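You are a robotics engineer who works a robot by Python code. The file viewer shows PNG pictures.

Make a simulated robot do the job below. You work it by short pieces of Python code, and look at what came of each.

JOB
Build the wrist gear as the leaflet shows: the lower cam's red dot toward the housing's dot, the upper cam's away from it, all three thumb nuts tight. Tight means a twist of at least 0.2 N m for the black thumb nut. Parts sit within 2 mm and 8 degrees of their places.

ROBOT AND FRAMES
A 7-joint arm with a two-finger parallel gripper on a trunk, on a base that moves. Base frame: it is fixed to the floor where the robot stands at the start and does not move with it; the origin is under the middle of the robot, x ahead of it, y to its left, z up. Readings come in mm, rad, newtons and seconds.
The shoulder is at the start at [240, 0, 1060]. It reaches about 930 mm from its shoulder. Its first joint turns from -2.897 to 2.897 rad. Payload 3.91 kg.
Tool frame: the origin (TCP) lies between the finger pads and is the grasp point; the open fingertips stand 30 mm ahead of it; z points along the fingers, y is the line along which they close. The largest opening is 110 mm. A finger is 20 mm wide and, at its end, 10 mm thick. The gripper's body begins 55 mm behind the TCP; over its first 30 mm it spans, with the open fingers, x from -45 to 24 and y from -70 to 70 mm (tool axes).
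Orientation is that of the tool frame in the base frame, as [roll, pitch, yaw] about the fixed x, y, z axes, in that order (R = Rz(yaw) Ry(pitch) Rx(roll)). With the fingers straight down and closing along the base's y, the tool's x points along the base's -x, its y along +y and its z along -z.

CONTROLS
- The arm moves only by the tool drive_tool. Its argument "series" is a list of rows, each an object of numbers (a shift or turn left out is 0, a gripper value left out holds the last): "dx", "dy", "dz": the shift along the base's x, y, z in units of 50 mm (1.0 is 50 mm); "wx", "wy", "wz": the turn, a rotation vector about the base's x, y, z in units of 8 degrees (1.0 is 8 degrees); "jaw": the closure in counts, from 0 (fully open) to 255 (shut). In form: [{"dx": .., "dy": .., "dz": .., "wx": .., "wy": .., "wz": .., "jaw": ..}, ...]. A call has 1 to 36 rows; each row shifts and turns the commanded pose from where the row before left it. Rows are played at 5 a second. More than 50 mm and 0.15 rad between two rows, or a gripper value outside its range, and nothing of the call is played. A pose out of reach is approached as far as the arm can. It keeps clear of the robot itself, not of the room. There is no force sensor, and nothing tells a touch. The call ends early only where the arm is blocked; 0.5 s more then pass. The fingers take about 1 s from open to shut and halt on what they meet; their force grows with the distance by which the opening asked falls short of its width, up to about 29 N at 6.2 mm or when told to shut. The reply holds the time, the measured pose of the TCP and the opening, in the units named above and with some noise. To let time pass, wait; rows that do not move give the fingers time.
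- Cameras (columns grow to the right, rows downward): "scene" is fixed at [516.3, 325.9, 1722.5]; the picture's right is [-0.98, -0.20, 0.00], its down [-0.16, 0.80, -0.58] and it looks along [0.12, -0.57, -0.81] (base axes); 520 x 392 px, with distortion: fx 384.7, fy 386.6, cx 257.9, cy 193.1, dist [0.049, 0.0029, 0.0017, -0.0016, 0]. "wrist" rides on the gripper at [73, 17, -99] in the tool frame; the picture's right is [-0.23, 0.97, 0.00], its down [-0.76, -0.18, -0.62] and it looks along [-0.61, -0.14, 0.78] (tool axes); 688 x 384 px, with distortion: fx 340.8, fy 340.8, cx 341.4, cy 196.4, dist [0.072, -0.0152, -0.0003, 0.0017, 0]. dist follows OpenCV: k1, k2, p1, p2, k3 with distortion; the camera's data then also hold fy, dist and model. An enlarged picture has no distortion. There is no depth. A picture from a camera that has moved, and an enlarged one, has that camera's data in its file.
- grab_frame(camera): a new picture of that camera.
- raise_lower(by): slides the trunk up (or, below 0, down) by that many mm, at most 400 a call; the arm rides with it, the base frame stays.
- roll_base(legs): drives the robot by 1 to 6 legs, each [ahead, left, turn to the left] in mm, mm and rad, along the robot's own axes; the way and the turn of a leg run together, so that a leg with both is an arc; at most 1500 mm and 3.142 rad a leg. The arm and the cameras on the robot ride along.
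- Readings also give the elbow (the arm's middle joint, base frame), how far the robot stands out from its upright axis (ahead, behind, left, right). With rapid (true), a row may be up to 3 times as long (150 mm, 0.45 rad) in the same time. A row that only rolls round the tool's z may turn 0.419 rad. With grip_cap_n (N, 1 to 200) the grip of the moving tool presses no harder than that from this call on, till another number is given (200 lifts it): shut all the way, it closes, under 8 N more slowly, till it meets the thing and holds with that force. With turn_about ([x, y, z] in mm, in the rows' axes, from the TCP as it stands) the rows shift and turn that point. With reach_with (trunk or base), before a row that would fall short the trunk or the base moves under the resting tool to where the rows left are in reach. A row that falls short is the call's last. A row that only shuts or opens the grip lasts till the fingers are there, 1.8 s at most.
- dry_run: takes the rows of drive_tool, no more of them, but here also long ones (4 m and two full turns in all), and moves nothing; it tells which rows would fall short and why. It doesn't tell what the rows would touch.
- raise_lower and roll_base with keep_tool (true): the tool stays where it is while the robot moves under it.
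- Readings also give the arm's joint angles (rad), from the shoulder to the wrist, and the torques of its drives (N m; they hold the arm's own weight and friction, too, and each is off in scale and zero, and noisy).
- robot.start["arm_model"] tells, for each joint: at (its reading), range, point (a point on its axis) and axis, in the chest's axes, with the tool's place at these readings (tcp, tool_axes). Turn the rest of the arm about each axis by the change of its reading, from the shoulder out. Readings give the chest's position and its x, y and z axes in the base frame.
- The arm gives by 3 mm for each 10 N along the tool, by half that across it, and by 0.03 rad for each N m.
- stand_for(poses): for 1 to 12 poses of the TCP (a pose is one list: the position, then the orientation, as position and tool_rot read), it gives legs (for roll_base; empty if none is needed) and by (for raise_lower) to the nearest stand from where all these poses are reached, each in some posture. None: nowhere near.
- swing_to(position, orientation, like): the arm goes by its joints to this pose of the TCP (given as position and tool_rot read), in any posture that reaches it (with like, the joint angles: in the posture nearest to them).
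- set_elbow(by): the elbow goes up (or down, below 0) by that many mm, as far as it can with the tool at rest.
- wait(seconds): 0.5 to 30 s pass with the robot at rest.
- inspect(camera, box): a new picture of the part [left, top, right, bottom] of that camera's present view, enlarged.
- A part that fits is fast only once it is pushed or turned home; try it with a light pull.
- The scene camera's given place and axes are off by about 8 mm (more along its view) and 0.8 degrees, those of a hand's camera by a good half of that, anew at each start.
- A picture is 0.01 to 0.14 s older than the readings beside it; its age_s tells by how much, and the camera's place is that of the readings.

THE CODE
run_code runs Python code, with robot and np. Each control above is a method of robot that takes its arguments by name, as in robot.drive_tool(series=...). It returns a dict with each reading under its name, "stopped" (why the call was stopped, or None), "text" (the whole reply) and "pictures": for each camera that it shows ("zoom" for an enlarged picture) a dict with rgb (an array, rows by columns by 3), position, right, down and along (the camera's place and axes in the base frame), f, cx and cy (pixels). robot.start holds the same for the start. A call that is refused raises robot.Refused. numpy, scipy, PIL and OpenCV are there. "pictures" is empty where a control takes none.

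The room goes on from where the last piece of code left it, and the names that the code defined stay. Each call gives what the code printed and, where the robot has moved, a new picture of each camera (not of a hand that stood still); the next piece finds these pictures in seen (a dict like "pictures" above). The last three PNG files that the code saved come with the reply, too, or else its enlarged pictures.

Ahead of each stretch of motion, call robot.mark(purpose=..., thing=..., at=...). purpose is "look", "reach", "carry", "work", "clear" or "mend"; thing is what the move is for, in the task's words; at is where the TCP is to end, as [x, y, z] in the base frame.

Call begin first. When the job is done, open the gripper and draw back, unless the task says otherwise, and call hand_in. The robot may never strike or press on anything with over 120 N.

Request:
begin()

```text
The code runs in /workdir/runs/start0.
clock: 0.0
position: [303.6, -374.2, 1174.9]
tool_rot: [3.141, 0.001, -3.141]
width: 110.1
joint angles: [0.34, 2.014, 1.005, 1.824, 0.958, 1.941, 0.728]
joint torques: [1.41, 12.85, -8.62, -4.56, -0.12, 0.05, 0.07]
elbow: [527.5, -134.6, 1229.2]
trunk travel left (down, up): [-575.0, 107.0]
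robot x, y, heading: [1.3, 4.5, -0.002]
stands out: [602.0, 340.0, 340.0, 444.0]
chest position: [140.3, 1.3, 1060.5]
chest axes: [[1.0, 0.0, 0.0], [0.0, 1.0, 0.0], [0.0, 0.0, 1.0]]
at 0 s; pictures: scene, wrist
```

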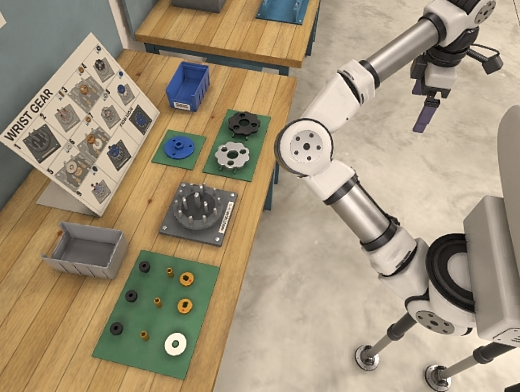

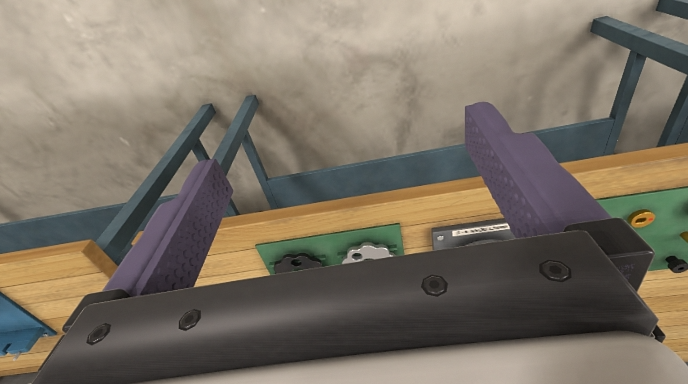

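```python
print(robot.start.keys())
for k,v in robot.start.items():
    if k!='pictures': print(k, v)
r=robot.inspect(camera='scene', box=[0,25,170,225])
print({k:v for k,v in r['pictures']['zoom'].items() if k!='rgb'}, r['pictures']['zoom']['rgb'].shape)
r=robot.inspect(camera='scene', box=[140,95,280,255])
r=robot.inspect(camera='scene', box=[85,240,235,390])
```

```text
dict_keys(['stopped', 'text', 'clock', 'position', 'tool_rot', 'width', 'joint angles', 'joint torques', 'elbow', 'trunk travel left (down, up)', 'robot x, y, heading', 'stands out', 'chest position', 'chest axes', 'pictures', 'arm_model'])
stopped None
text clock: 0.0
position: [303.6, -374.2, 1174.9]
tool_rot: [3.141, 0.001, -3.141]
width: 110.1
joint angles: [0.34, 2.014, 1.005, 1.824, 0.958, 1.941, 0.728]
joint torques: [1.41, 12.85, -8.62, -4.56, -0.12, 0.05, 0.07]
elbow: [527.5, -134.6, 1229.2]
trunk travel left (down, up): [-575.0, 107.0]
robot x, y, heading: [1.3, 4.5, -0.002]
stands out: [602.0, 340.0, 340.0, 444.0]
chest position: [140.3, 1.3, 1060.5]
chest axes: [[1.0, 0.0, 0.0], [0.0, 1.0, 0.0], [0.0, 0.0, 1.0]]
clock 0.0
position [303.6, -374.2, 1174.9]
tool_rot [3.141, 0.001, -3.141]
width 110.1
joint angles [0.34, 2.014, 1.005, 1.824, 0.958, 1.941, 0.728]
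joint torques [1.41, 12.85, -8.62, -4.56, -0.12, 0.05, 0.07]
elbow [527.5, -134.6, 1229.2]
trunk travel left (down, up) [-575.0, 107.0]
robot x, y, heading [1.3, 4.5, -0.002]
stands out [602.0, 340.0, 340.0, 444.0]
chest position [140.3, 1.3, 1060.5]
chest axes [[1.0, 0.0, 0.0], [0.0, 1.0, 0.0], [0.0, 0.0, 1.0]]
arm_model {'at': [0.34016, 2.01394, 1.00531, 1.82387, 0.95766, 1.94028, 0.72867], 'range': [[-2.86234, 2.86234], [-1.15192, 2.16421], [-2.56563, 2.56563], [0.03491, 2.56563], [-2.86234, 2.86234], [-2.00713, 2.00713], [-3.00197, 3.00197]], 'point': [[100.0, 0.0, 100.0], [100.0, 0.0, 0.0], [192.0, -32.6, 46.3], [389.0, -133.9, 171.5], [333.5, -222.1, 232.0], [163.2, -374.0, 320.4], [163.2, -374.0, 250.4]], 'axis': [[0.0, 0.0, -1.0], [-0.3336, -0.9427, 0.0], [0.8516, -0.3014, 0.4288], [0.1625, -0.626, -0.7627], [-0.6957, -0.6209, 0.3613], [0.6658, -0.7462, -0.0003], [-0.0003, 0.0001, -1.0]], 'slides': [False, False, False, False, False, False, False], 'tcp': [163.2, -374.0, 115.4], 'tool_axes': [[-1.0, 0.0001, 0.0003], [0.0001, 1.0, 0.0001], [-0.0003, 0.0001, -1.0]]}
{'position': array([ 516.3,  325.9, 1722.5]), 'right': array([-0.9799, -0.1993,  0.    ]), 'down': array([-0.1624,  0.7984, -0.5799]), 'along': array([ 0.1156, -0.5683, -0.8147]), 'f': 764.0, 'cx': 517.2, 'cy': 328.8, 'age_s': 0.05} (392, 520, 3)
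at 0 s; pictures: 002_zoom.png, 003_zoom.png, 004_zoom.png
```

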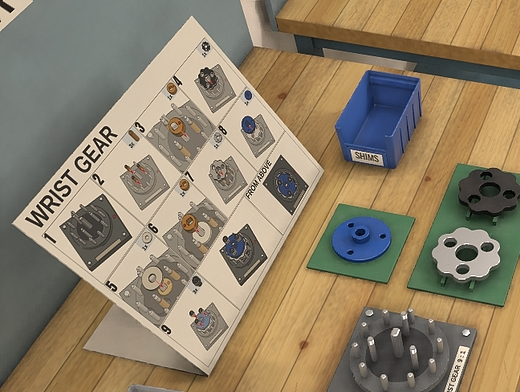

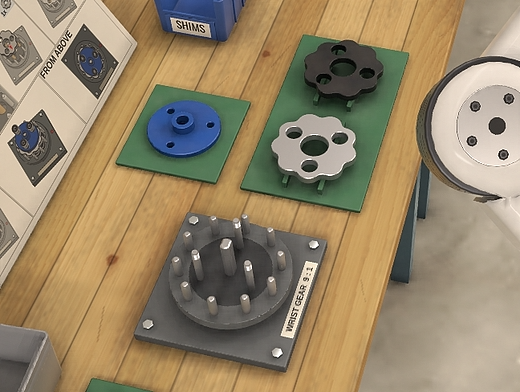

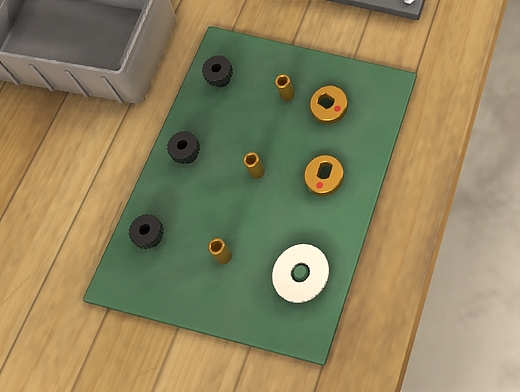

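```python
r=robot.inspect(camera='scene', box=[15,95,95,175])
r=robot.inspect(camera='scene', box=[65,45,145,125])
r=robot.inspect(camera='scene', box=[50,130,130,210])
```

```text
at 0 s; pictures: 005_zoom.png, 006_zoom.png, 007_zoom.png
```

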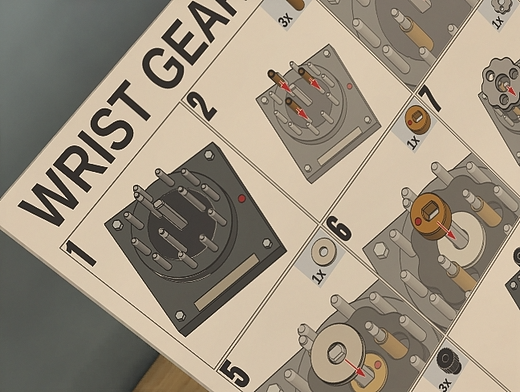

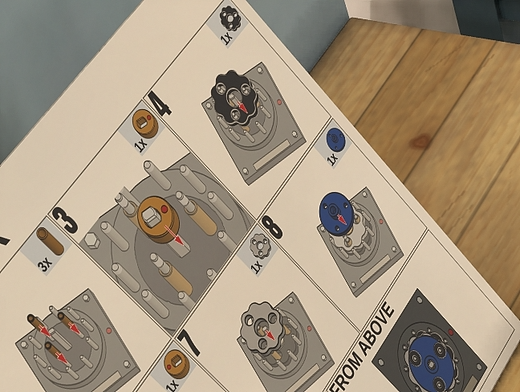

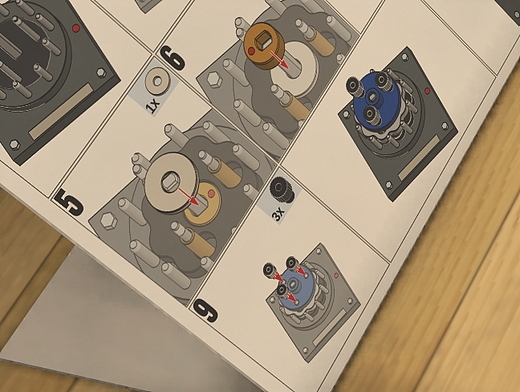

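```python
r=robot.inspect(camera='scene', box=[85,90,165,170])
r=robot.inspect(camera='scene', box=[155,175,245,250])
r=robot.inspect(camera='scene', box=[190,105,280,180])
```

```text
at 0 s; pictures: 008_zoom.png, 009_zoom.png, 010_zoom.png
```

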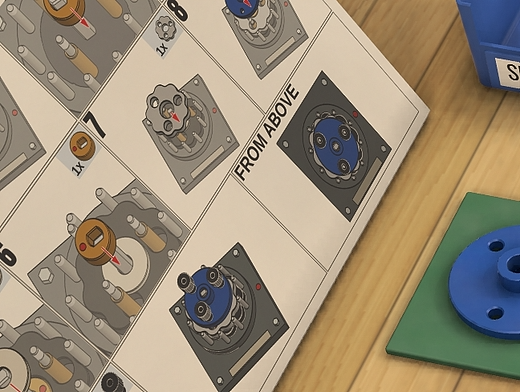

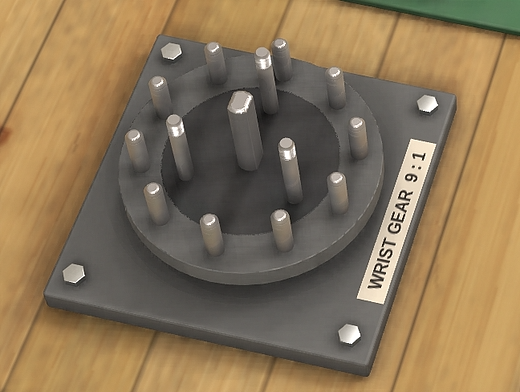

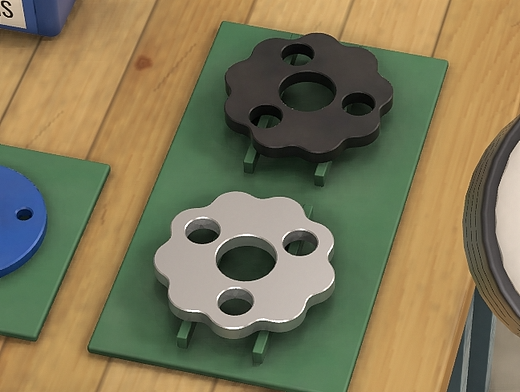

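```python
import cv2
from PIL import Image
from scipy.spatial.transform import Rotation as Rot
np.set_printoptions(precision=3, suppress=True, linewidth=160)
def zoom(cam, box):
    return robot.inspect(camera=cam, box=[float(b) for b in box])['pictures']['zoom']
def ray(p,u,v):
    u=np.asarray(u,float); v=np.asarray(v,float)
    if 'dist' in p and p.get('dist') is not None:
        K=np.array([[p['f'],0,p['cx']],[0,p.get('fy',p['f']),p['cy']],[0,0,1.]])
        n=cv2.undistortPoints(np.stack([u,v],-1).reshape(-1,1,2),K,np.array(p['dist'],float)).reshape(u.shape+(2,))
        a,b=n[...,0],n[...,1]
    else:
        a=(u-p['cx'])/p['f']; b=(v-p['cy'])/p.get('fy',p['f'])
    d=a[...,None]*p['right']+b[...,None]*p['down']+p['along']
    return d
def onz(p,u,v,z):
    d=ray(p,u,v); t=(z-p['position'][2])/d[...,2]
    return p['position']+d*t[...,None]
def proj(p,X):
    X=np.asarray(X,float)-p['position']
    z=X@p['along']; a=X@p['right']/z; b=X@p['down']/z
    if 'dist' in p and p.get('dist') is not None:
        k1,k2,p1,p2,k3=p['dist']; r2=a*a+b*b; s=1+k1*r2+k2*r2*r2+k3*r2**3
        a,b=a*s+2*p1*a*b+p2*(r2+2*a*a), b*s+p1*(r2+2*b*b)+2*p2*a*b
    return np.stack([a*p['f']+p['cx'], b*p.get('fy',p['f'])+p['cy']],-1)
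for k,p in robot.start['pictures'].items(): print(k,{a:b for a,b in p.items() if a!='rgb'})
S0=robot.start['pictures']['scene']; W0=robot.start['pictures']['wrist']
# mosaic at 6x of the scene
tiles=[]
for (x,y) in [(0,90),(0,140),(60,25),(60,75),(60,125),(60,165),(110,75),(0,45),(100,110)]:
    tiles.append(zoom('scene',[x,y,x+86,y+65]))
c=np.array([[-1,158],[92,32],[159,112],[100,217]],float)
H=cv2.getPerspectiveTransform(np.float32([[0,0],[1600,0],[1600,1200],[0,1200]]),np.float32(c))
gx,gy=np.meshgrid(np.arange(1600),np.arange(1200))
q=cv2.perspectiveTransform(np.stack([gx,gy],-1).astype(np.float32),H)
d=ray(S0,q[...,0],q[...,1])
acc=np.zeros((1200,1600,3)); w=np.zeros((1200,1600))
for t in tiles:
    uv=proj(t,t['position']+d*1000).astype(np.float32)
    im=cv2.remap(t['rgb'],uv[...,0],uv[...,1],cv2.INTER_CUBIC)
    m=(uv[...,0]>2)&(uv[...,0]<517)&(uv[...,1]>2)&(uv[...,1]<389)
    acc+=im*m[...,None]; w+=m
out=(acc/np.maximum(w,1)[...,None]).clip(0,255).astype(np.uint8)
Image.fromarray(out).save('leaflet.png')
```

```text
scene {'position': array([ 516.3,  325.9, 1722.5]), 'right': array([-0.98 , -0.199,  0.   ]), 'down': array([-0.162,  0.798, -0.58 ]), 'along': array([ 0.116, -0.568, -0.815]), 'f': 384.7, 'cx': 257.9, 'cy': 193.1, 'fy': 386.6, 'dist': array([ 0.049,  0.003,  0.002, -0.002,  0.   ]), 'model': 'radial', 'age_s': 0.05}
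wrist {'position': array([ 229.6, -356.5, 1274.5]), 'right': array([ 0.227,  0.974, -0.001]), 'down': array([ 0.762, -0.177,  0.623]), 'along': array([ 0.607, -0.142, -0.782]), 'f': 340.8, 'cx': 341.4, 'cy': 196.4, 'fy': 340.8, 'dist': array([ 0.072, -0.015, -0.   ,  0.002,  0.   ]), 'model': 'radial', 'age_s': 0.025}
at 0 s; pictures: leaflet.png
```

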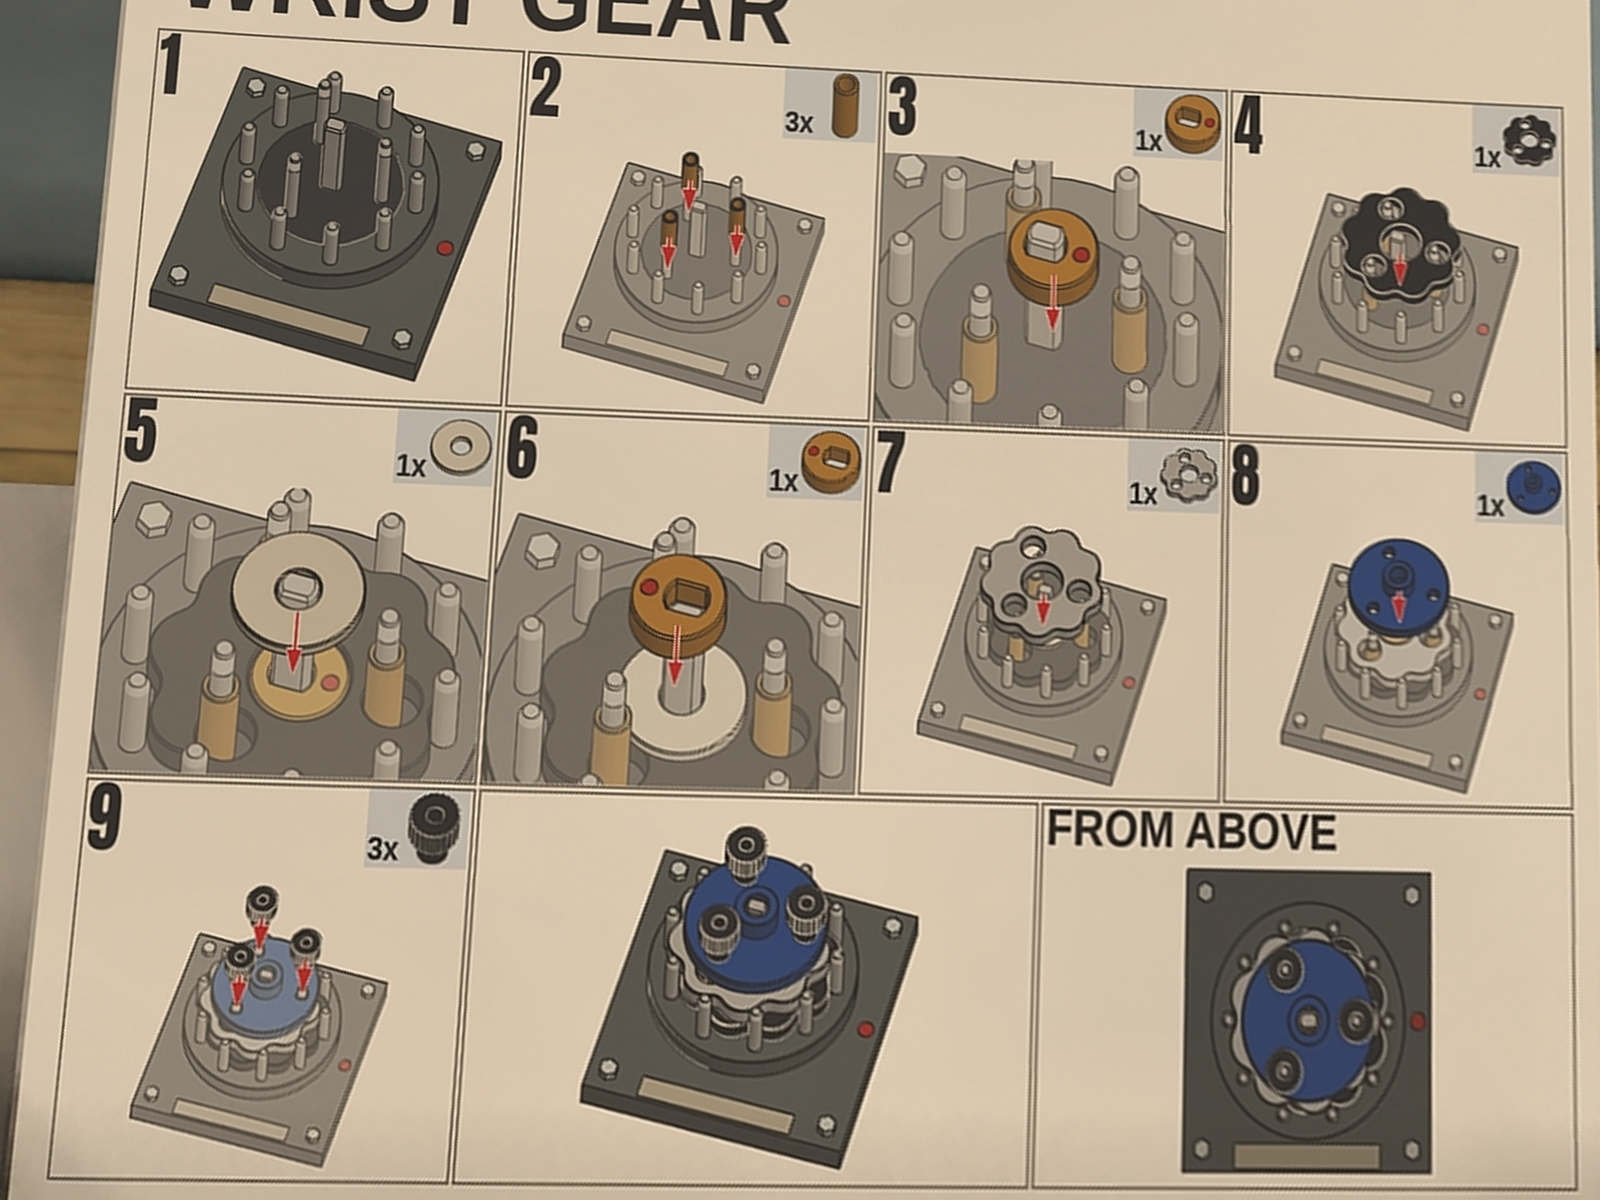

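```python
wa=zoom('wrist',[245,195,415,290]); wb=zoom('wrist',[410,190,540,262]); wc=zoom('wrist',[570,170,688,280])
print(wa['rgb'].shape)
for p in (wa,wb,wc): print({a:b for a,b in p.items() if a!='rgb'})
```

```text
(382, 688, 3)
{'position': array([ 229.6, -356.5, 1274.5]), 'right': array([ 0.227,  0.974, -0.001]), 'down': array([ 0.762, -0.177,  0.623]), 'along': array([ 0.607, -0.142, -0.782]), 'f': 1378.7, 'cx': 389.8, 'cy': 5.5, 'age_s': 0.025}
{'position': array([ 229.6, -356.5, 1274.5]), 'right': array([ 0.227,  0.974, -0.001]), 'down': array([ 0.762, -0.177,  0.623]), 'along': array([ 0.607, -0.142, -0.782]), 'f': 1819.2, 'cx': -355.2, 'cy': 33.9, 'age_s': 0.025}
{'position': array([ 229.6, -356.5, 1274.5]), 'right': array([ 0.227,  0.974, -0.001]), 'down': array([ 0.762, -0.177,  0.623]), 'along': array([ 0.607, -0.142, -0.782]), 'f': 1222.4, 'cx': -560.1, 'cy': 91.8, 'age_s': 0.025}
at 0 s; pictures: 020_zoom.png, 021_zoom.png, 022_zoom.png
```

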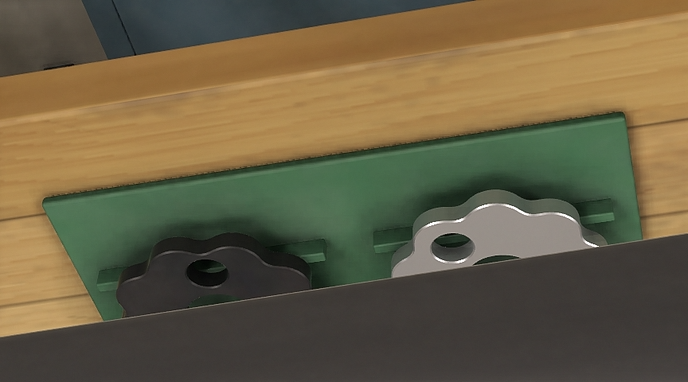

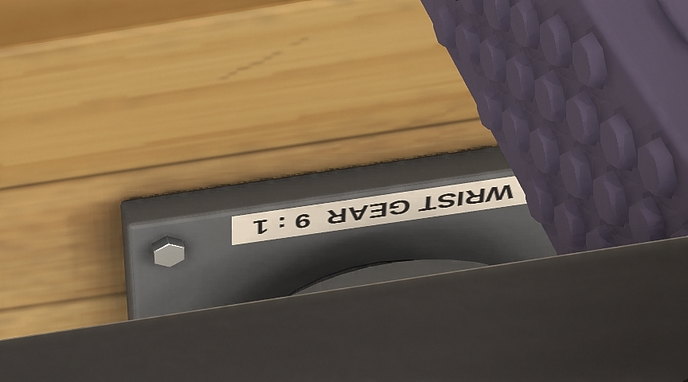

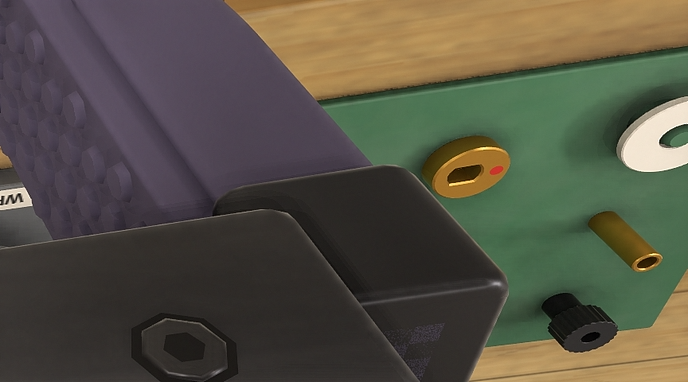

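```python
sh=zoom('scene',[155,175,245,250]); sd=zoom('scene',[190,105,280,180]); sp=zoom('scene',[85,240,235,390])
def tri(obs):
    A=np.zeros((3,3)); b=np.zeros(3); L=[]
    for p,u,v in obs:
        d=ray(p,u,v); d/=np.linalg.norm(d); M=np.eye(3)-np.outer(d,d); A+=M; b+=M@p['position']; L.append((M,p['position']))
    X=np.linalg.solve(A,b)
    return X,[float(np.round(np.linalg.norm(M@(X-o)),2)) for M,o in L]
print('bolt',tri([(sh,427,102),(wb,169,255)]))
print('matc1',tri([(sd,448,61),(wa,43,202)]))
print('dot',tri([(sp,319,185),(wc,497,170)]))
print('bush',tri([(sp,216,245),(wc,647,262)]))
print('nut',tri([(sp,144,229),(wc,592,337)]))
print('silverhole',tri([(sd,301,241),(wa,452,247)]))
print('blackhole',tri([(sd,359,102),(wa,207,272)]))
```

```text
bolt (array([ 715.531, -281.436,  824.677]), [0.69, 0.69])
matc1 (array([ 666.264, -628.923,  812.509]), [2.1, 2.1])
dot (array([748.634,  62.459, 822.579]), [0.98, 0.98])
bush (array([811.197, 135.184, 843.915]), [1.86, 1.86])
nut (array([877.448, 134.   , 838.611]), [2.34, 2.34])
silverhole (array([ 719.57 , -440.019,  833.91 ]), [1.1, 1.1])
blackhole (array([ 709.621, -558.21 ,  834.543]), [1.26, 1.26])
at 0 s; pictures: 023_zoom.png, 024_zoom.png, 025_zoom.png
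```

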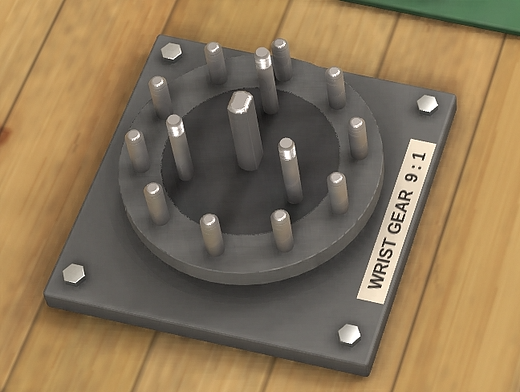

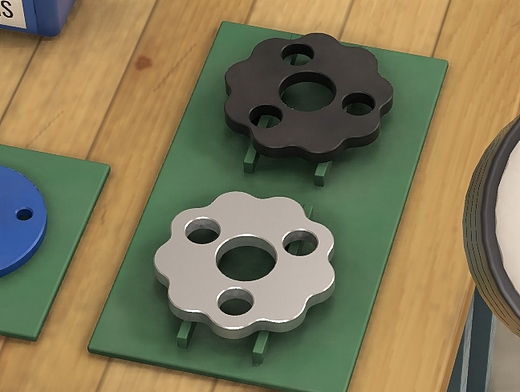

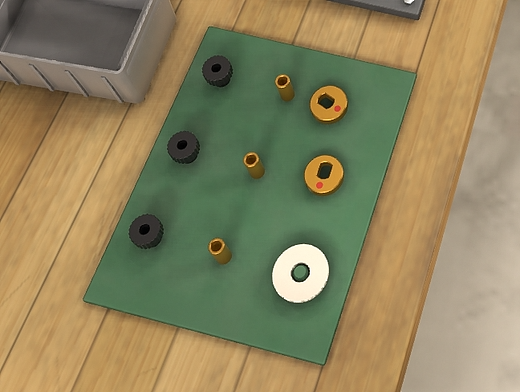

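```python
def mosaic_tiles(cam, x0,y0,x1,y1):
    W,H=(520,392) if cam=='scene' else (688,384)
    w,h=W/6,H/6
    T=[]
    nx=max(1,int(np.ceil((x1-x0-w)/(w*0.9)))+1); ny=max(1,int(np.ceil((y1-y0-h)/(h*0.9)))+1)
    for x in np.linspace(x0,max(x0,x1-w),nx):
        for y in np.linspace(y0,max(y0,y1-h),ny):
            x=min(max(x,0),W-w); y=min(max(y,0),H-h)
            T.append(zoom(cam,[x,y,x+w,y+h]))
    return T
def sample(tiles,P):
    acc=np.zeros(P.shape[:2]+(3,)); w=np.zeros(P.shape[:2])
    for t in tiles:
        uv=proj(t,P).astype(np.float32); h_,w_=t['rgb'].shape[:2]
        im=cv2.remap(t['rgb'],uv[...,0],uv[...,1],cv2.INTER_CUBIC)
        m=np.clip(np.minimum(np.minimum(uv[...,0]-2,w_-3-uv[...,0]),np.minimum(uv[...,1]-2,h_-3-uv[...,1])),0,10)
        acc+=im*m[...,None]; w+=m
    return (acc/np.maximum(w,1e-6)[...,None]).clip(0,255).astype(np.uint8)
def ortho(tiles,cx,cy,z,hx,hy,res,grid=None):
    # picture: up = +x, left = +y
    xs=cx+hx-res*np.arange(int(2*hx/res)+1); ys=cy+hy-res*np.arange(int(2*hy/res)+1)
    X,Y=np.meshgrid(xs,ys,indexing='ij')
    im=sample(tiles,np.stack([X,Y,np.full_like(X,z)],-1))
    if grid:
        im=np.ascontiguousarray(im)
        for gx in np.arange(np.ceil((cx-hx)/grid)*grid,cx+hx,grid):
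            r=int(round((cx+hx-gx)/res)); cv2.line(im,(0,r),(14,r),(255,255,0),1); cv2.putText(im,'%g'%gx,(16,r+4),0,0.4,(255,255,0),1)
        for gy in np.arange(np.ceil((cy-hy)/grid)*grid,cy+hy,grid):
            c=int(round((cy+hy-gy)/res)); cv2.line(im,(c,0),(c,14),(255,255,0),1); cv2.putText(im,'%g'%gy,(c-14,26),0,0.4,(255,255,0),1)
    return im
ST=mosaic_tiles('scene',30,50,300,392)
im=ortho(ST,850,-220,822,230,460,0.5,50)
Image.fromarray(im).save('top.png')
```

```text
at 0 s; pictures: top.png
```

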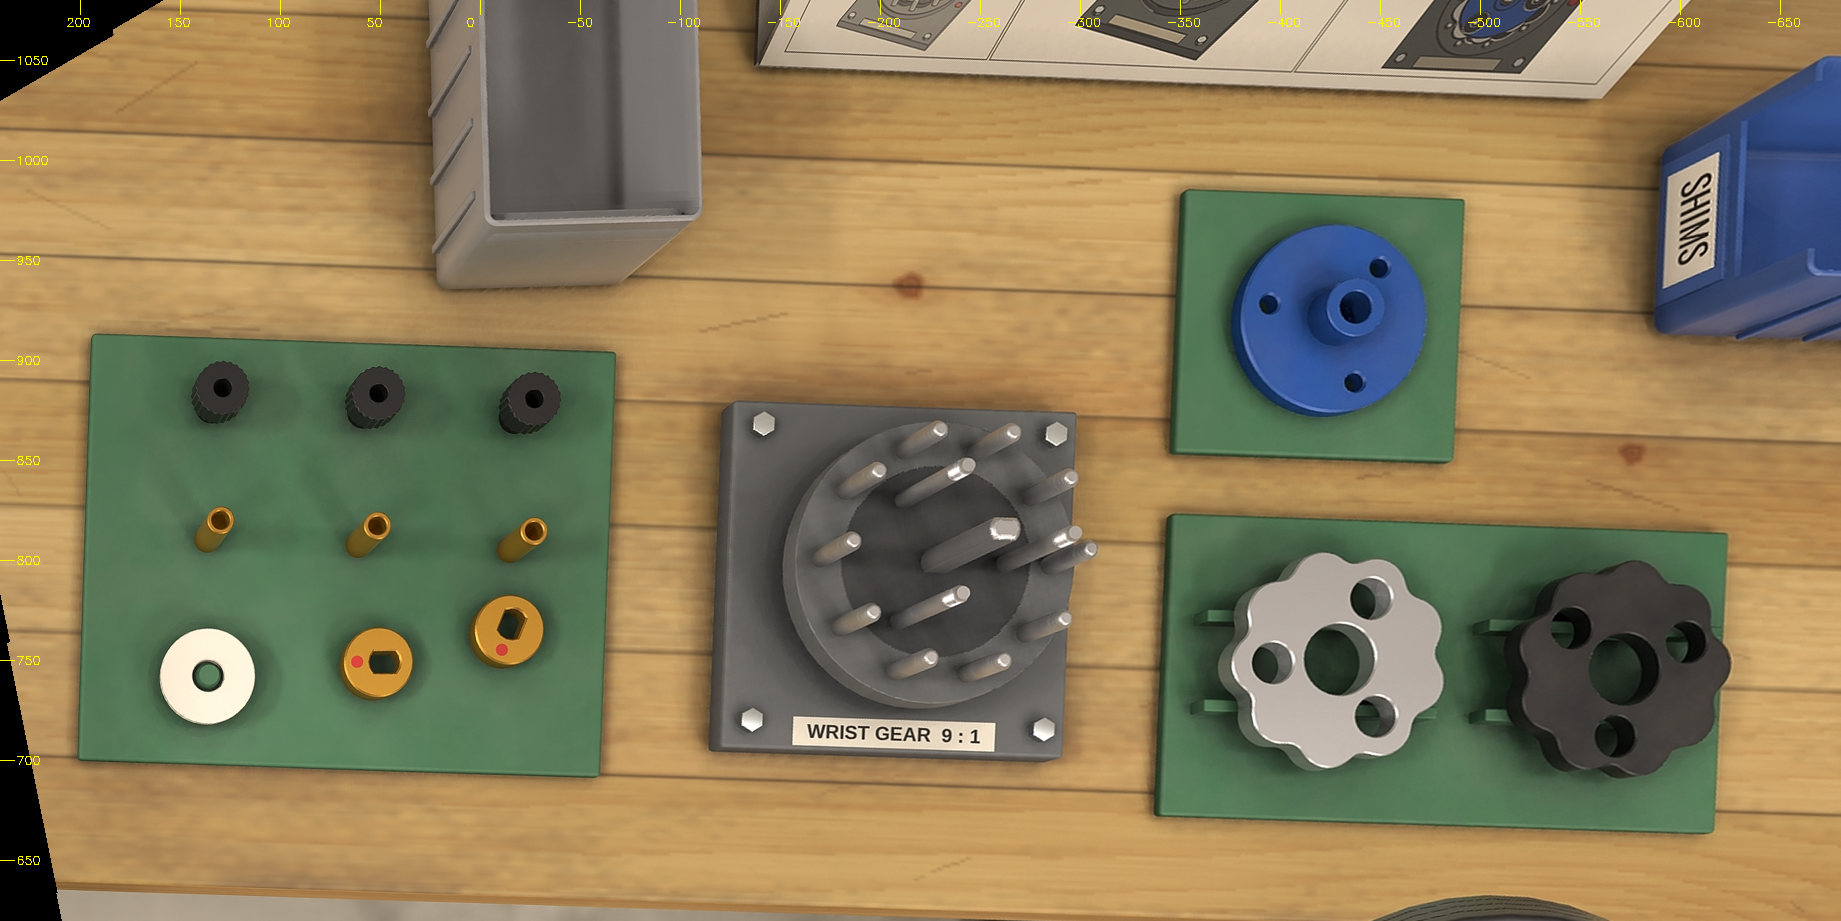

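```python
R_=[robot.grab_frame(camera='wrist') for i in range(12)]
print(R_[0].keys()); print(R_[0]['text'])
for k in ['position','tool_rot','width','joint angles','joint torques','robot x, y, heading','clock']:
    if k in R_[0]:
        a=np.array([r[k] for r in R_]); print(k,a.mean(0),a.std(0))
a=np.array([r['pictures']['wrist']['position'] for r in R_]); print(a)
a=np.array([r['pictures']['wrist']['along'] for r in R_]); print(a.std(0)*1000)
def Rdown(psi): return Rot.from_euler('z',psi,degrees=True).as_matrix()@np.diag([-1.,1,-1])
def eul(R): return Rot.from_matrix(R).as_euler('xyz').tolist()
poses=[[810,135,850]+eul(Rdown(0)),[878,135,850]+eul(Rdown(0)),[740,135,845]+eul(Rdown(90)),[745,-560,850]+eul(Rdown(90)),[745,-560,950]+eul(Rdown(90)),[915,-420,850]+eul(Rdown(0)),[915,-420,960]+eul(Rdown(0)),[790,-210,860]+eul(Rdown(90)),[790,-210,980]+eul(Rdown(0))]
print(robot.stand_for(poses=poses)['text'])
```

```text
dict_keys(['stopped', 'text', 'taken', 'pictures'])
taken
[[ 229.6 -356.5 1274.5]
 [ 229.6 -356.5 1274.5]
 [ 229.6 -356.5 1274.5]
 [ 229.6 -356.5 1274.5]
 [ 229.6 -356.5 1274.5]
 [ 229.6 -356.5 1274.5]
 [ 229.6 -356.5 1274.5]
 [ 229.6 -356.5 1274.5]
 [ 229.6 -356.5 1274.5]
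 [ 229.6 -356.5 1274.5]
 [ 229.6 -356.5 1274.5]
 [ 229.6 -356.5 1274.5]]
[0. 0. 0.]
legs: [[225.0, -75.0, 0.0]]
by: 0.0
at 0 s; pictures: scene, wrist
```

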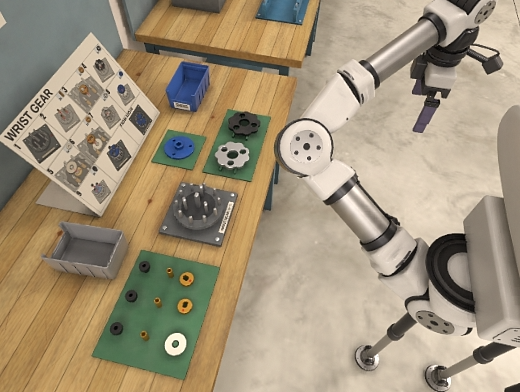

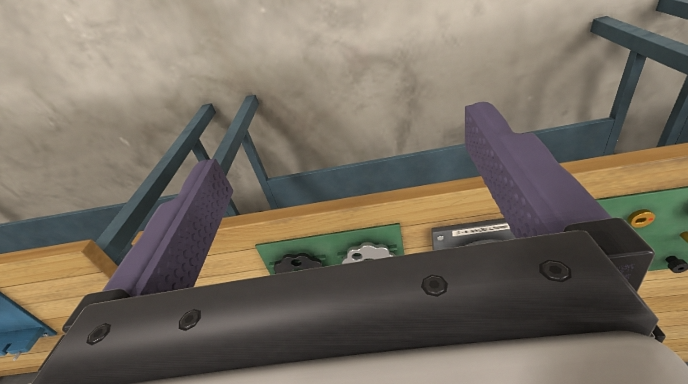

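```python
from scipy.optimize import least_squares
AM=robot.start['arm_model']; q_at=np.array(AM['at']); PT=np.array(AM['point']); AX=np.array(AM['axis']); AX/=np.linalg.norm(AX,axis=1)[:,None]; RNG=np.array(AM['range'])
def fk(q,full=False):
    R=np.eye(3); t=np.zeros(3); pts=[]; axs=[]
    for i in range(7):
        pts.append(R@PT[i]+t); axs.append(R@AX[i])
        Ri=Rot.from_rotvec(AX[i]*(q[i]-q_at[i])).as_matrix()
        t=R@(PT[i]-Ri@PT[i])+t; R=R@Ri
    p=R@np.array(AM['tcp'])+t; Rt=R@np.array(AM['tool_axes']).T
    return (p,Rt,np.array(pts),np.array(axs)) if full else (p,Rt)
def ik(p,R,chest,q0,w=0.5):
    def f(q):
        pp,RR=fk(q)
        return np.r_[pp+chest-p,300*Rot.from_matrix(RR@R.T).as_rotvec(),w*(q-q0)]
    s=least_squares(f,np.clip(q0,RNG[:,0]+1e-3,RNG[:,1]-1e-3),bounds=(RNG[:,0],RNG[:,1]))
    return s.x,np.linalg.norm(s.fun[:6])
T=[([800,-210,980],0),([810,-20,860],0),([810,135,860],0),([740,135,845],90),([878,135,860],0),([790,-210,860],90),([790,-210,860],-90),([790,-210,990],90),([745,-560,850],90),([745,-560,960],90),([915,-420,860],0),([915,-420,980],0)]
for bx,by,bz in [(170,-230,100),(200,-260,100),(200,-200,50)]:
    chest=np.array([140+bx,by,1060+bz]); print('base',bx,by,bz); q=q_at.copy()
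    for p,psi in T:
        q,e=ik(np.array(p,float),Rdown(psi),chest,q)
        el=fk(q,True)[2][3]+chest
        print(p,psi,q.round(2),round(e,1),el.round(0),proj(S0,el).round(0))
```

```text
base 170 -230 100
[800, -210, 980] 0 [-1.15  1.57  1.5   2.19  1.53  1.63  2.09] 0.0 [ 590.   84. 1163.] [242. 270.]
[810, -20, 860] 0 [-1.47  1.48  1.76  1.95  1.73  1.43  2.63] 0.0 [ 482.  122. 1121.] [305. 317.]
[810, 135, 860] 0 [-1.52  1.61  1.85  1.64  1.57  1.29  3.  ] 11.0 [ 461.  128. 1165.] [323. 314.]
[740, 135, 845] 90 [-1.71  1.59  1.87  1.79  1.62  1.27  1.48] 0.0 [ 395.  131. 1158.] [368. 328.]
[878, 135, 860] 0 [-1.35  1.57  1.82  1.45  1.57  1.32  3.  ] 19.5 [ 522.  114. 1153.] [282. 300.]
[790, -210, 860] 90 [-1.19  1.32  1.72  2.19  1.86  1.6   0.55] 0.0 [ 572.   79. 1064.] [255. 293.]
[790, -210, 860] -90 [-0.67  2.16  2.46  2.32  1.93  0.57  3.  ] 65.5 [ 670.  -53. 1339.] [205. 119.]
[790, -210, 990] 90 [-1.13  2.16  1.78  2.22  1.18  1.07  0.64] 0.0 [ 571.   29. 1355.] [263. 166.]
[745, -560, 850] 90 [-0.06  1.78  2.02  1.88  1.49  1.08 -0.18] 0.0 [ 766. -240. 1221.] [190.  90.]
[745, -560, 960] 90 [-0.14  1.93  1.82  1.92  1.3   1.22 -0.12] 0.0 [ 751. -217. 1279.] [190.  73.]
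[915, -420, 860] 0 [-0.39  1.71  1.95  1.62  1.44  1.19  1.97] 0.0 [ 754. -124. 1196.] [180. 143.]
[915, -420, 980] 0 [-0.44  1.87  1.79  1.65  1.29  1.34  2.  ] 0.0 [ 738. -113. 1258.] [181. 124.]
base 200 -260 100
[800, -210, 980] 0 [-1.28  1.56  1.49  2.28  1.53  1.64  2.14] 0.0 [ 578.   74. 1158.] [251. 267.]
[810, -20, 860] 0 [-1.58  1.47  1.76  1.99  1.74  1.44  2.71] 0.0 [ 472.   98. 1118.] [313. 304.]
[810, 135, 860] 0 [-1.59  1.66  1.9   1.69  1.57  1.24  3.  ] 25.5 [ 466.  100. 1180.] [323. 291.]
[740, 135, 845] 90 [-1.76  1.66  1.93  1.78  1.55  1.2   1.57] 0.0 [ 405.   99. 1180.] [365. 299.]
[878, 135, 860] 0 [-1.43  1.61  1.86  1.5   1.57  1.28  3.  ] 31.1 [ 524.   92. 1164.] [283. 283.]
[790, -210, 860] 90 [-1.32  1.35  1.76  2.28  1.86  1.57  0.59] 0.0 [ 561.   70. 1075.] [262. 287.]
[790, -210, 860] -90 [-0.77  2.16  2.47  2.39  2.02  0.58  3.  ] 63.7 [ 681.  -57. 1338.] [198. 116.]
[790, -210, 990] 90 [-1.28  2.16  1.74  2.31  1.2   1.07  0.68] 0.0 [ 561.   19. 1356.] [272. 161.]
[745, -560, 850] 90 [-0.15  1.76  1.99  2.03  1.58  1.11 -0.27] 0.0 [ 797. -239. 1214.] [176.  91.]
[745, -560, 960] 90 [-0.23  1.9   1.76  2.07  1.36  1.25 -0.21] 0.0 [ 781. -216. 1271.] [175.  75.]
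[915, -420, 860] 0 [-0.5   1.71  1.94  1.77  1.5   1.18  1.91] 0.0 [ 770. -117. 1199.] [170. 143.]
[915, -420, 980] 0 [-0.56  1.87  1.75  1.8   1.31  1.34  1.95] 0.0 [ 752. -106. 1260.] [172. 124.]
base 200 -200 50
[800, -210, 980] 0 [-1.07  1.47  1.29  2.27  1.47  1.85  1.94] 0.0 [ 642.   99. 1083.] [213. 292.]
[810, -20, 860] 0 [-1.52  1.38  1.59  2.12  1.74  1.65  2.55] 0.0 [ 492.  151. 1041.] [293. 349.]
[810, 135, 860] 0 [-1.64  1.41  1.56  1.81  1.72  1.62  2.98] 0.0 [ 449.  157. 1054.] [319. 356.]
[740, 135, 845] 90 [-1.84  1.23  1.51  1.98  1.86  1.76  1.47] 0.0 [383. 137. 992.] [353. 361.]
[878, 135, 860] 0 [-1.45  1.44  1.56  1.6   1.7   1.59  3.  ] 0.0 [ 517.  151. 1064.] [279. 341.]
[790, -210, 860] 90 [-1.14  1.08  1.49  2.32  1.9   1.95  0.48] 0.0 [604.  75. 942.] [240. 310.]
[790, -210, 860] -90 [-0.81  2.16  2.15  2.46  1.79  0.8   3.  ] 68.7 [ 675.    4. 1295.] [194. 168.]
[790, -210, 990] 90 [-1.19  2.16  1.56  2.29  1.1   1.2   0.55] 0.0 [ 584.   64. 1312.] [247. 207.]
[745, -560, 850] 90 [-0.02  1.82  1.91  1.9   1.43  1.18 -0.24] 0.0 [ 792. -227. 1189.] [179. 105.]
[745, -560, 960] 90 [-0.08  1.96  1.71  1.9   1.24  1.32 -0.18] 0.0 [ 777. -208. 1242.] [178.  91.]
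[915, -420, 860] 0 [-0.38  1.74  1.84  1.71  1.43  1.28  1.86] 0.0 [ 783.  -98. 1163.] [164. 163.]
[915, -420, 980] 0 [-0.42  1.89  1.67  1.7   1.26  1.44  1.9 ] 0.0 [ 767.  -92. 1221.] [165. 145.]
at 0 s; pictures: none, as the robot has not moved
```

```python
robot.mark(purpose='reach', thing='first brass bush', at=[474,-584,1175])
r=robot.roll_base(legs=[[170,-210,0]])
print(r['text']); last=r
```

```text
clock: 2.3
position: [469.7, -578.2, 1175.7]
tool_rot: [3.141, 0.001, 3.14]
width: 110.1
joint angles: [0.34, 2.014, 1.005, 1.824, 0.958, 1.941, 0.728]
joint torques: [1.07, 12.78, -8.64, -4.45, 0.03, 0.01, -0.01]
elbow: [698.1, -338.5, 1230.2]
trunk travel left (down, up): [-575.0, 107.0]
robot x, y, heading: [167.6, -204.8, 0.001]
stands out: [601.0, 340.0, 340.0, 444.0]
chest position: [309.3, -205.0, 1060.4]
chest axes: [[1.0, -0.0011, 0.0005], [0.0011, 1.0, -0.0004], [-0.0005, 0.0004, 1.0]]
at 2 s; pictures: scene, wrist
```

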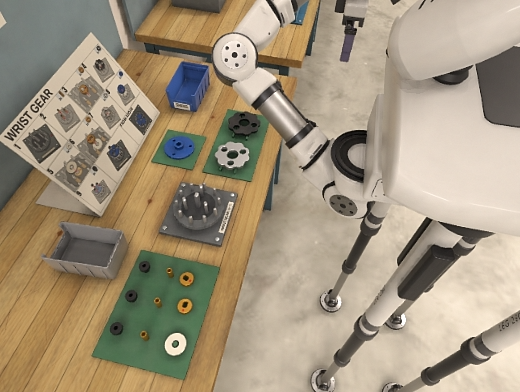

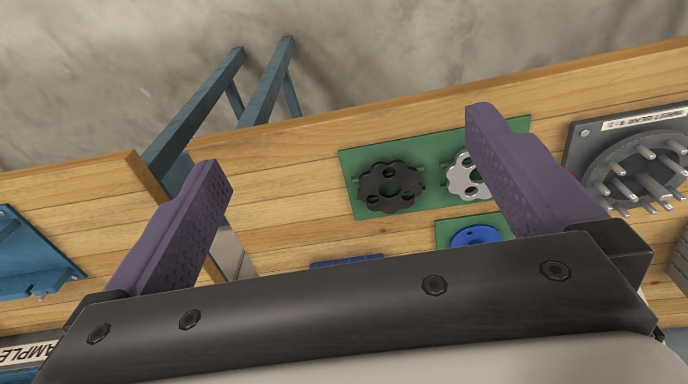

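```python
import time
def Rof(e): return Rot.from_euler('xyz',e).as_matrix()
def big(cam,box=None,k=6):
    W,H=(520,392) if cam=='scene' else (688,384)
    if box is None: box=[0,0,W,300] if cam=='wrist' else [60,90,290,392]
    T=mosaic_tiles(cam,*box)
    t0=T[0]; f=(384.7 if cam=='scene' else 340.8)*k
    a0=min((0-t['cx'])/t['f'] for t in T); a1=max((t['rgb'].shape[1]-t['cx'])/t['f'] for t in T)
    b0=min((0-t['cy'])/t['f'] for t in T); b1=max((t['rgb'].shape[0]-t['cy'])/t['f'] for t in T)
    cx,cy=-a0*f,-b0*f; w,h=int((a1-a0)*f),int((b1-b0)*f)
    acc=np.zeros((h,w,3),np.float32); ww=np.zeros((h,w),np.float32)
    for t in T:
        s=f/t['f']; M=np.array([[s,0,cx-s*t['cx']],[0,s,cy-s*t['cy']]])
        hh,w2=t['rgb'].shape[:2]
        m=np.minimum(np.minimum(np.arange(hh),np.arange(hh)[::-1])[:,None],np.minimum(np.arange(w2),np.arange(w2)[::-1])[None]).clip(0.01,12).astype(np.float32)
        x0=max(0,int(M[0,2])-2); y0=max(0,int(M[1,2])-2); x1=min(w,int(M[0,2]+s*w2)+3); y1=min(h,int(M[1,2]+s*hh)+3)
        M2=M.copy(); M2[0,2]-=x0; M2[1,2]-=y0
        mm=cv2.warpAffine(m,M2,(x1-x0,y1-y0))
        acc[y0:y1,x0:x1]+=cv2.warpAffine(t['rgb'].astype(np.float32),M2,(x1-x0,y1-y0),flags=cv2.INTER_CUBIC,borderMode=cv2.BORDER_REPLICATE)*mm[...,None]; ww[y0:y1,x0:x1]+=mm
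    rgb=(acc/np.maximum(ww,1e-6)[...,None]).clip(0,255).astype(np.uint8)
    return dict(rgb=rgb,position=t0['position'],right=t0['right'],down=t0['down'],along=t0['along'],f=f,cx=cx,cy=cy,cam=cam)
V={}
def snap(name,cam='wrist',box=None):
    v=big(cam,box); v['tcp']=np.array(last['position']); v['R']=Rof(last['tool_rot']); v['q']=np.array(last['joint angles']); v['width']=last['width']; V[name]=v; return v
def show(v,box=None,scale=None,name='v.png',marks=None,grid=True):
    im=v['rgb']; h,w=im.shape[:2]
    if box is None: box=[0,0,w,h]
    x0,y0,x1,y1=[int(b) for b in box]; x0=max(x0,0); y0=max(y0,0); x1=min(x1,w); y1=min(y1,h)
    if scale is None: scale=min(1500/(x1-x0),1100/(y1-y0))
    c=cv2.resize(im[y0:y1,x0:x1],None,fx=scale,fy=scale,interpolation=cv2.INTER_AREA if scale<1 else cv2.INTER_CUBIC)
    if grid:
        g=[s for s in (10,20,50,100,200,500) if s*scale>=70][0]
        for x in range(int(np.ceil(x0/g))*g,x1,g):
            u=int((x-x0+.5)*scale); cv2.line(c,(u,0),(u,10),(255,255,0),1); cv2.putText(c,str(x),(u-16,22),0,0.4,(255,255,0),1)
        for y in range(int(np.ceil(y0/g))*g,y1,g):
            u=int((y-y0+.5)*scale); cv2.line(c,(0,u),(10,u),(255,255,0),1); cv2.putText(c,str(y),(12,u+4),0,0.4,(255,255,0),1)
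    if marks is not None:
        for m in marks:
            col=(0,255,0)
            if isinstance(m,tuple): m,col=m
            for u,vv in np.asarray(m).reshape(-1,2):
                if abs(u)<1e5 and abs(vv)<1e5: cv2.circle(c,(int(round(((u-x0+.5)*scale-.5)*8)),int(round(((vv-y0+.5)*scale-.5)*8))),7,col,-1,cv2.LINE_AA,3)
    if name: Image.fromarray(c).save(name); print(name,'origin',x0,y0,'scale',round(scale,4))
    return c
t=time.time(); v=snap('w1'); print(time.time()-t, v['rgb'].shape)
show(v)
s=snap('s0','scene'); print(s['rgb'].shape); show(s,name='s.png')
for p,tc,R in [(W0,np.array(robot.start['position']),Rof(robot.start['tool_rot'])),(v,v['tcp'],v['R'])]:
    print(R.T@(p['position']-tc), (R.T@np.c_[p['right'],p['down'],p['along']]).T.round(4).tolist())
```

```text
44.84314680099487 (1774, 3968, 3)
v.png origin 0 0 scale 0.378
(1790, 1366, 3)
s.png origin 0 0 scale 0.6145
[ 73.89   17.803 -99.663] [[-0.2272, 0.9739, 0.0016], [-0.7624, -0.1769, -0.6225], [-0.6059, -0.1426, 0.7827]]
[ 71.731  18.844 -99.161] [[-0.2278, 0.9737, 0.0007], [-0.7626, -0.1779, -0.6219], [-0.6054, -0.1423, 0.7831]]
at 2 s; pictures: v.png, s.png
```

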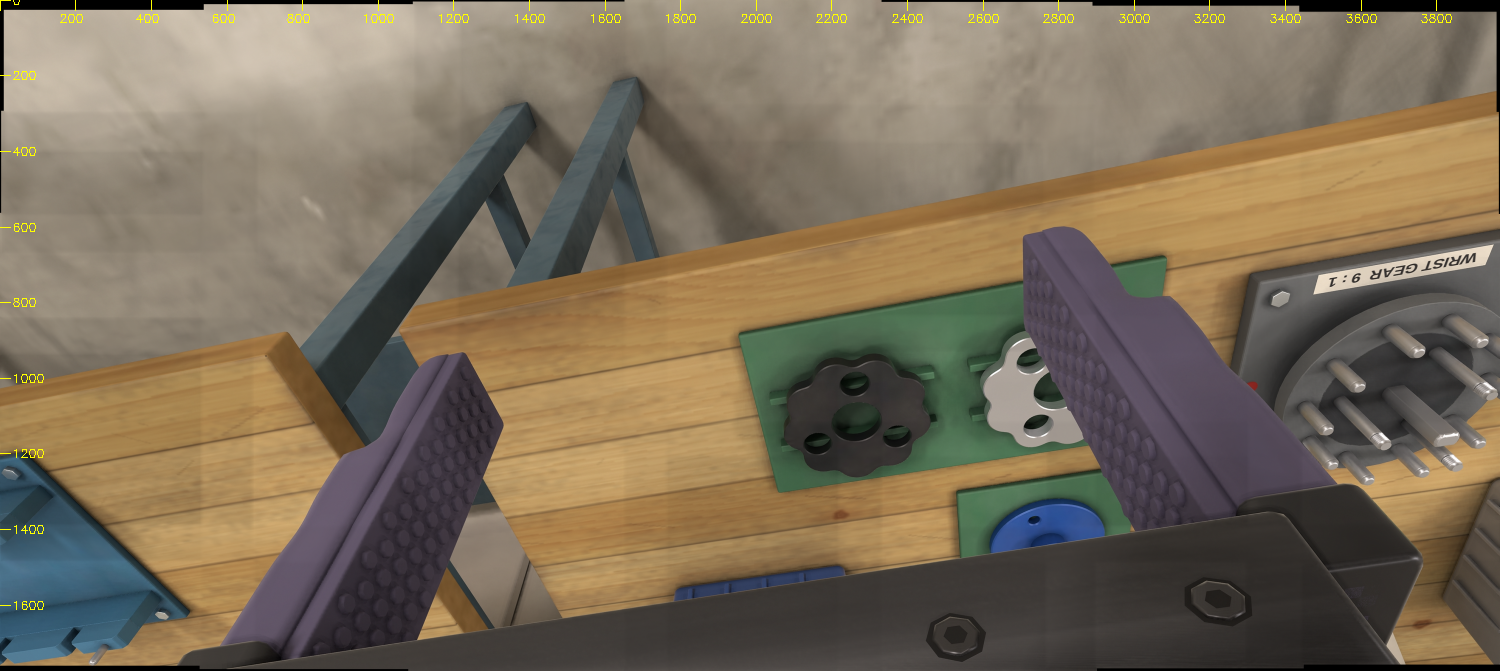

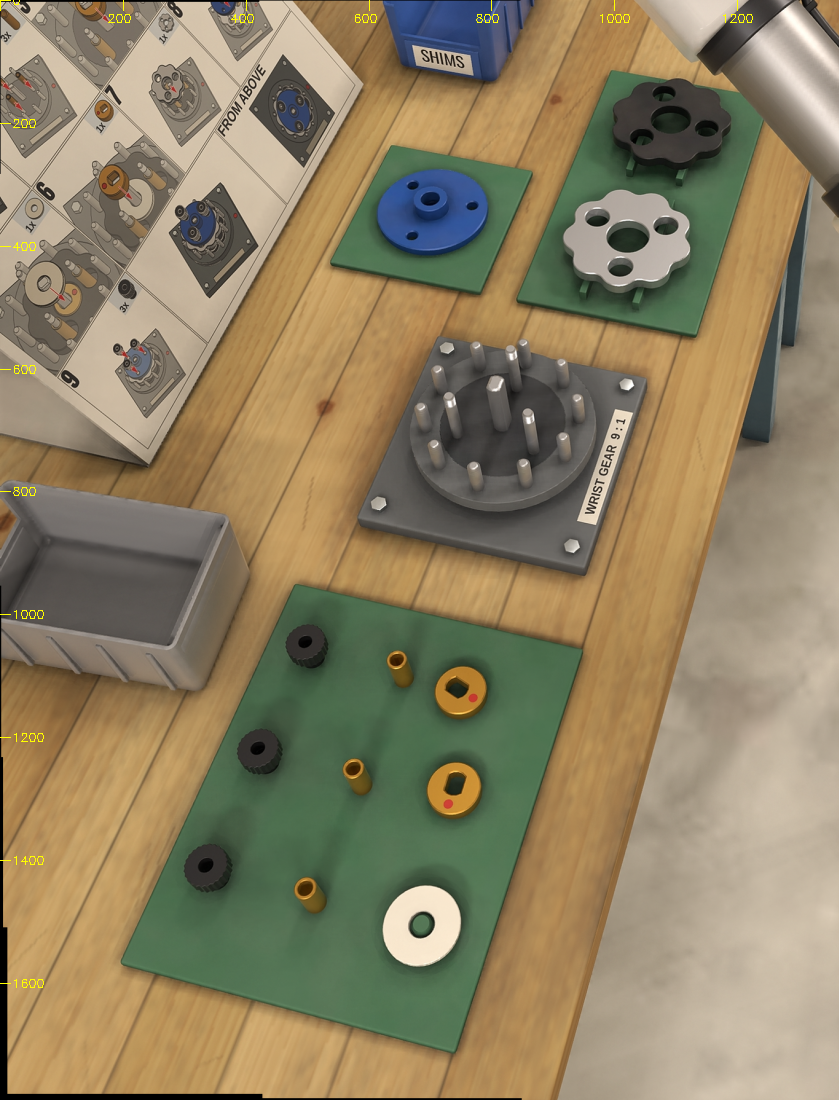

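```python
CMD=dict(p=np.array(last['position'],float),R=Rof(last['tool_rot']),jaw=0)
LOG=[]
def jaw_of(w): return float(np.clip(255*(1-w/110.),0,255))
def plan(wps,v=40.,w=7.5,ease=True):
    # wps: list of dict(p=,psi= or R=,open=,v=); one flowing path, v mm per row
    rows=[]; p=CMD['p'].copy(); R=CMD['R'].copy(); j=CMD['jaw']
    for k,wp in enumerate(wps):
        p1=np.array(wp.get('p',p),float); R1=wp['R'] if 'R' in wp else (Rdown(wp['psi']) if 'psi' in wp else R)
        j1=jaw_of(wp['open']) if 'open' in wp else j
        rv=Rot.from_matrix(R1@R.T).as_rotvec()
        n=max(1,int(np.ceil(np.linalg.norm(p1-p)/wp.get('v',v)-1e-6)),int(np.ceil(np.degrees(np.linalg.norm(rv))/wp.get('w',w)-1e-6)),wp.get('n',1))
        for i in range(n):
            d=(p1-p)/n/50; a=np.degrees(rv)/n/8
            row=dict(dx=float(d[0]),dy=float(d[1]),dz=float(d[2]),wx=float(a[0]),wy=float(a[1]),wz=float(a[2]))
            if 'open' in wp: row['jaw']=float(j1)
            rows.append(row)
        p,R,j=p1,R1,j1
    return rows,p,R,j
def psi_of(R): return np.degrees(np.arctan2(-R[1,0],-R[0,0]))
def go(wps,dry=False,quiet=False,**kw):
    global last
    rows,p,R,j=plan(wps)
    if dry:
        print(len(rows),robot.dry_run(series=rows)['text']); return
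    assert len(rows)<=36,len(rows)
    r=robot.drive_tool(series=rows,**kw); last=r
    CMD.update(p=p,R=R,jaw=j)
    Rm=Rof(r['tool_rot']); pw=r['pictures']['wrist'] if 'wrist' in r['pictures'] else None
    LOG.append(dict(cmd=p.copy(),Rc=R.copy(),r={k:v for k,v in r.items() if k!='pictures'},cam=None if pw is None else {k:v for k,v in pw.items() if k!='rgb'}))
    if r['stopped']: print('STOPPED',r['stopped']); print(r['text'])
    if not quiet:
        print('t',r['clock'],'rows',len(rows),'cmd',p.round(2),'psi %.2f'%psi_of(R),'meas-cmd',(np.array(r['position'])-p).round(1),'rot err',np.degrees(Rot.from_matrix(Rm@R.T).as_rotvec()).round(2),'width',r['width'])
        print('  q',r['joint angles'],'tau',r['joint torques'],'chest',r['chest position'])
    return r
wps=[dict(p=[720,-290,1040],psi=45)]
go(wps+[dict(p=[785,-215,945],psi=90),dict(p=[811,-20,910])],dry=True)
robot.mark(purpose='reach', thing='first brass bush', at=[811,-20,870])
r=go(wps); print(r['text'])
```

```text
22 every row is in reach
t 5.0 rows 11 cmd [ 720. -290. 1040.] psi 45.00 meas-cmd [ 6.5 -3.3 -0.9] rot err [ 0.11 -0.06 -0.05] width 110.1
  q [-0.937, 1.85, 1.124, 2.239, 1.07, 1.728, 0.948] tau [1.42, 12.57, -9.08, -4.82, -0.08, 0.18, 0.02] chest [310.3, -205.3, 1058.0]
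clock: 5.0
position: [726.5, -293.3, 1039.1]
tool_rot: [3.141, 0.002, -2.357]
width: 110.1
joint angles: [-0.937, 1.85, 1.124, 2.239, 1.07, 1.728, 0.948]
joint torques: [1.42, 12.57, -9.08, -4.82, -0.08, 0.18, 0.02]
elbow: [638.4, 52.8, 1174.3]
joints allow a turn about the tool's z of: [2.094, -4.014]
trunk travel left (down, up): [-575.0, 107.0]
robot x, y, heading: [168.0, -205.1, 0.001]
stands out: [614.0, 340.0, 340.0, 340.0]
chest position: [310.3, -205.3, 1058.0]
chest axes: [[1.0, -0.0012, -0.0001], [0.0012, 1.0, 0.0001], [0.0001, -0.0001, 1.0]]
at 5 s; pictures: scene, wrist
```

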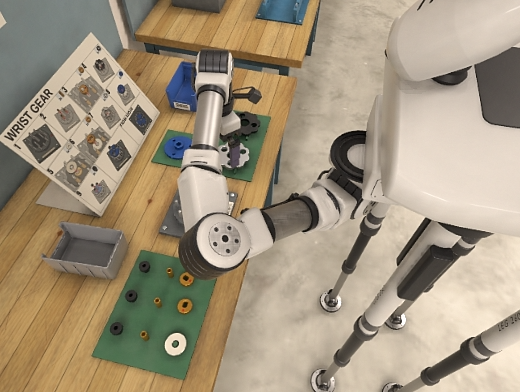

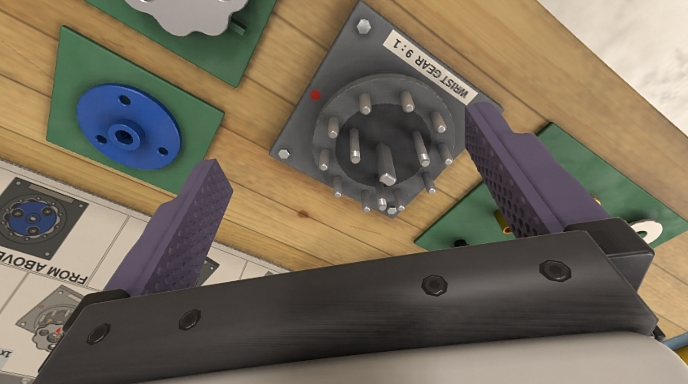

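```python
v=snap('w2',box=[40,0,560,260]); show(v)
print(v['R'].T@(v['position']-v['tcp']))
r=go([dict(p=[785,-215,950],psi=90)])
```

```text
v.png origin 0 0 scale 0.4923
[  72.645   19.235 -101.334]
t 6.7 rows 6 cmd [ 785. -215.  950.] psi 90.00 meas-cmd [ 4.1 -2.6 -2.2] rot err [ 0.11 -0.09 -0.01] width 110.1
  q [-1.101, 1.805, 1.414, 2.196, 1.292, 1.56, 0.457] tau [0.94, 13.57, -9.77, -2.66, 0.02, 0.03, 0.03] chest [310.1, -205.2, 1058.1]
at 7 s; pictures: scene, wrist, v.png
```

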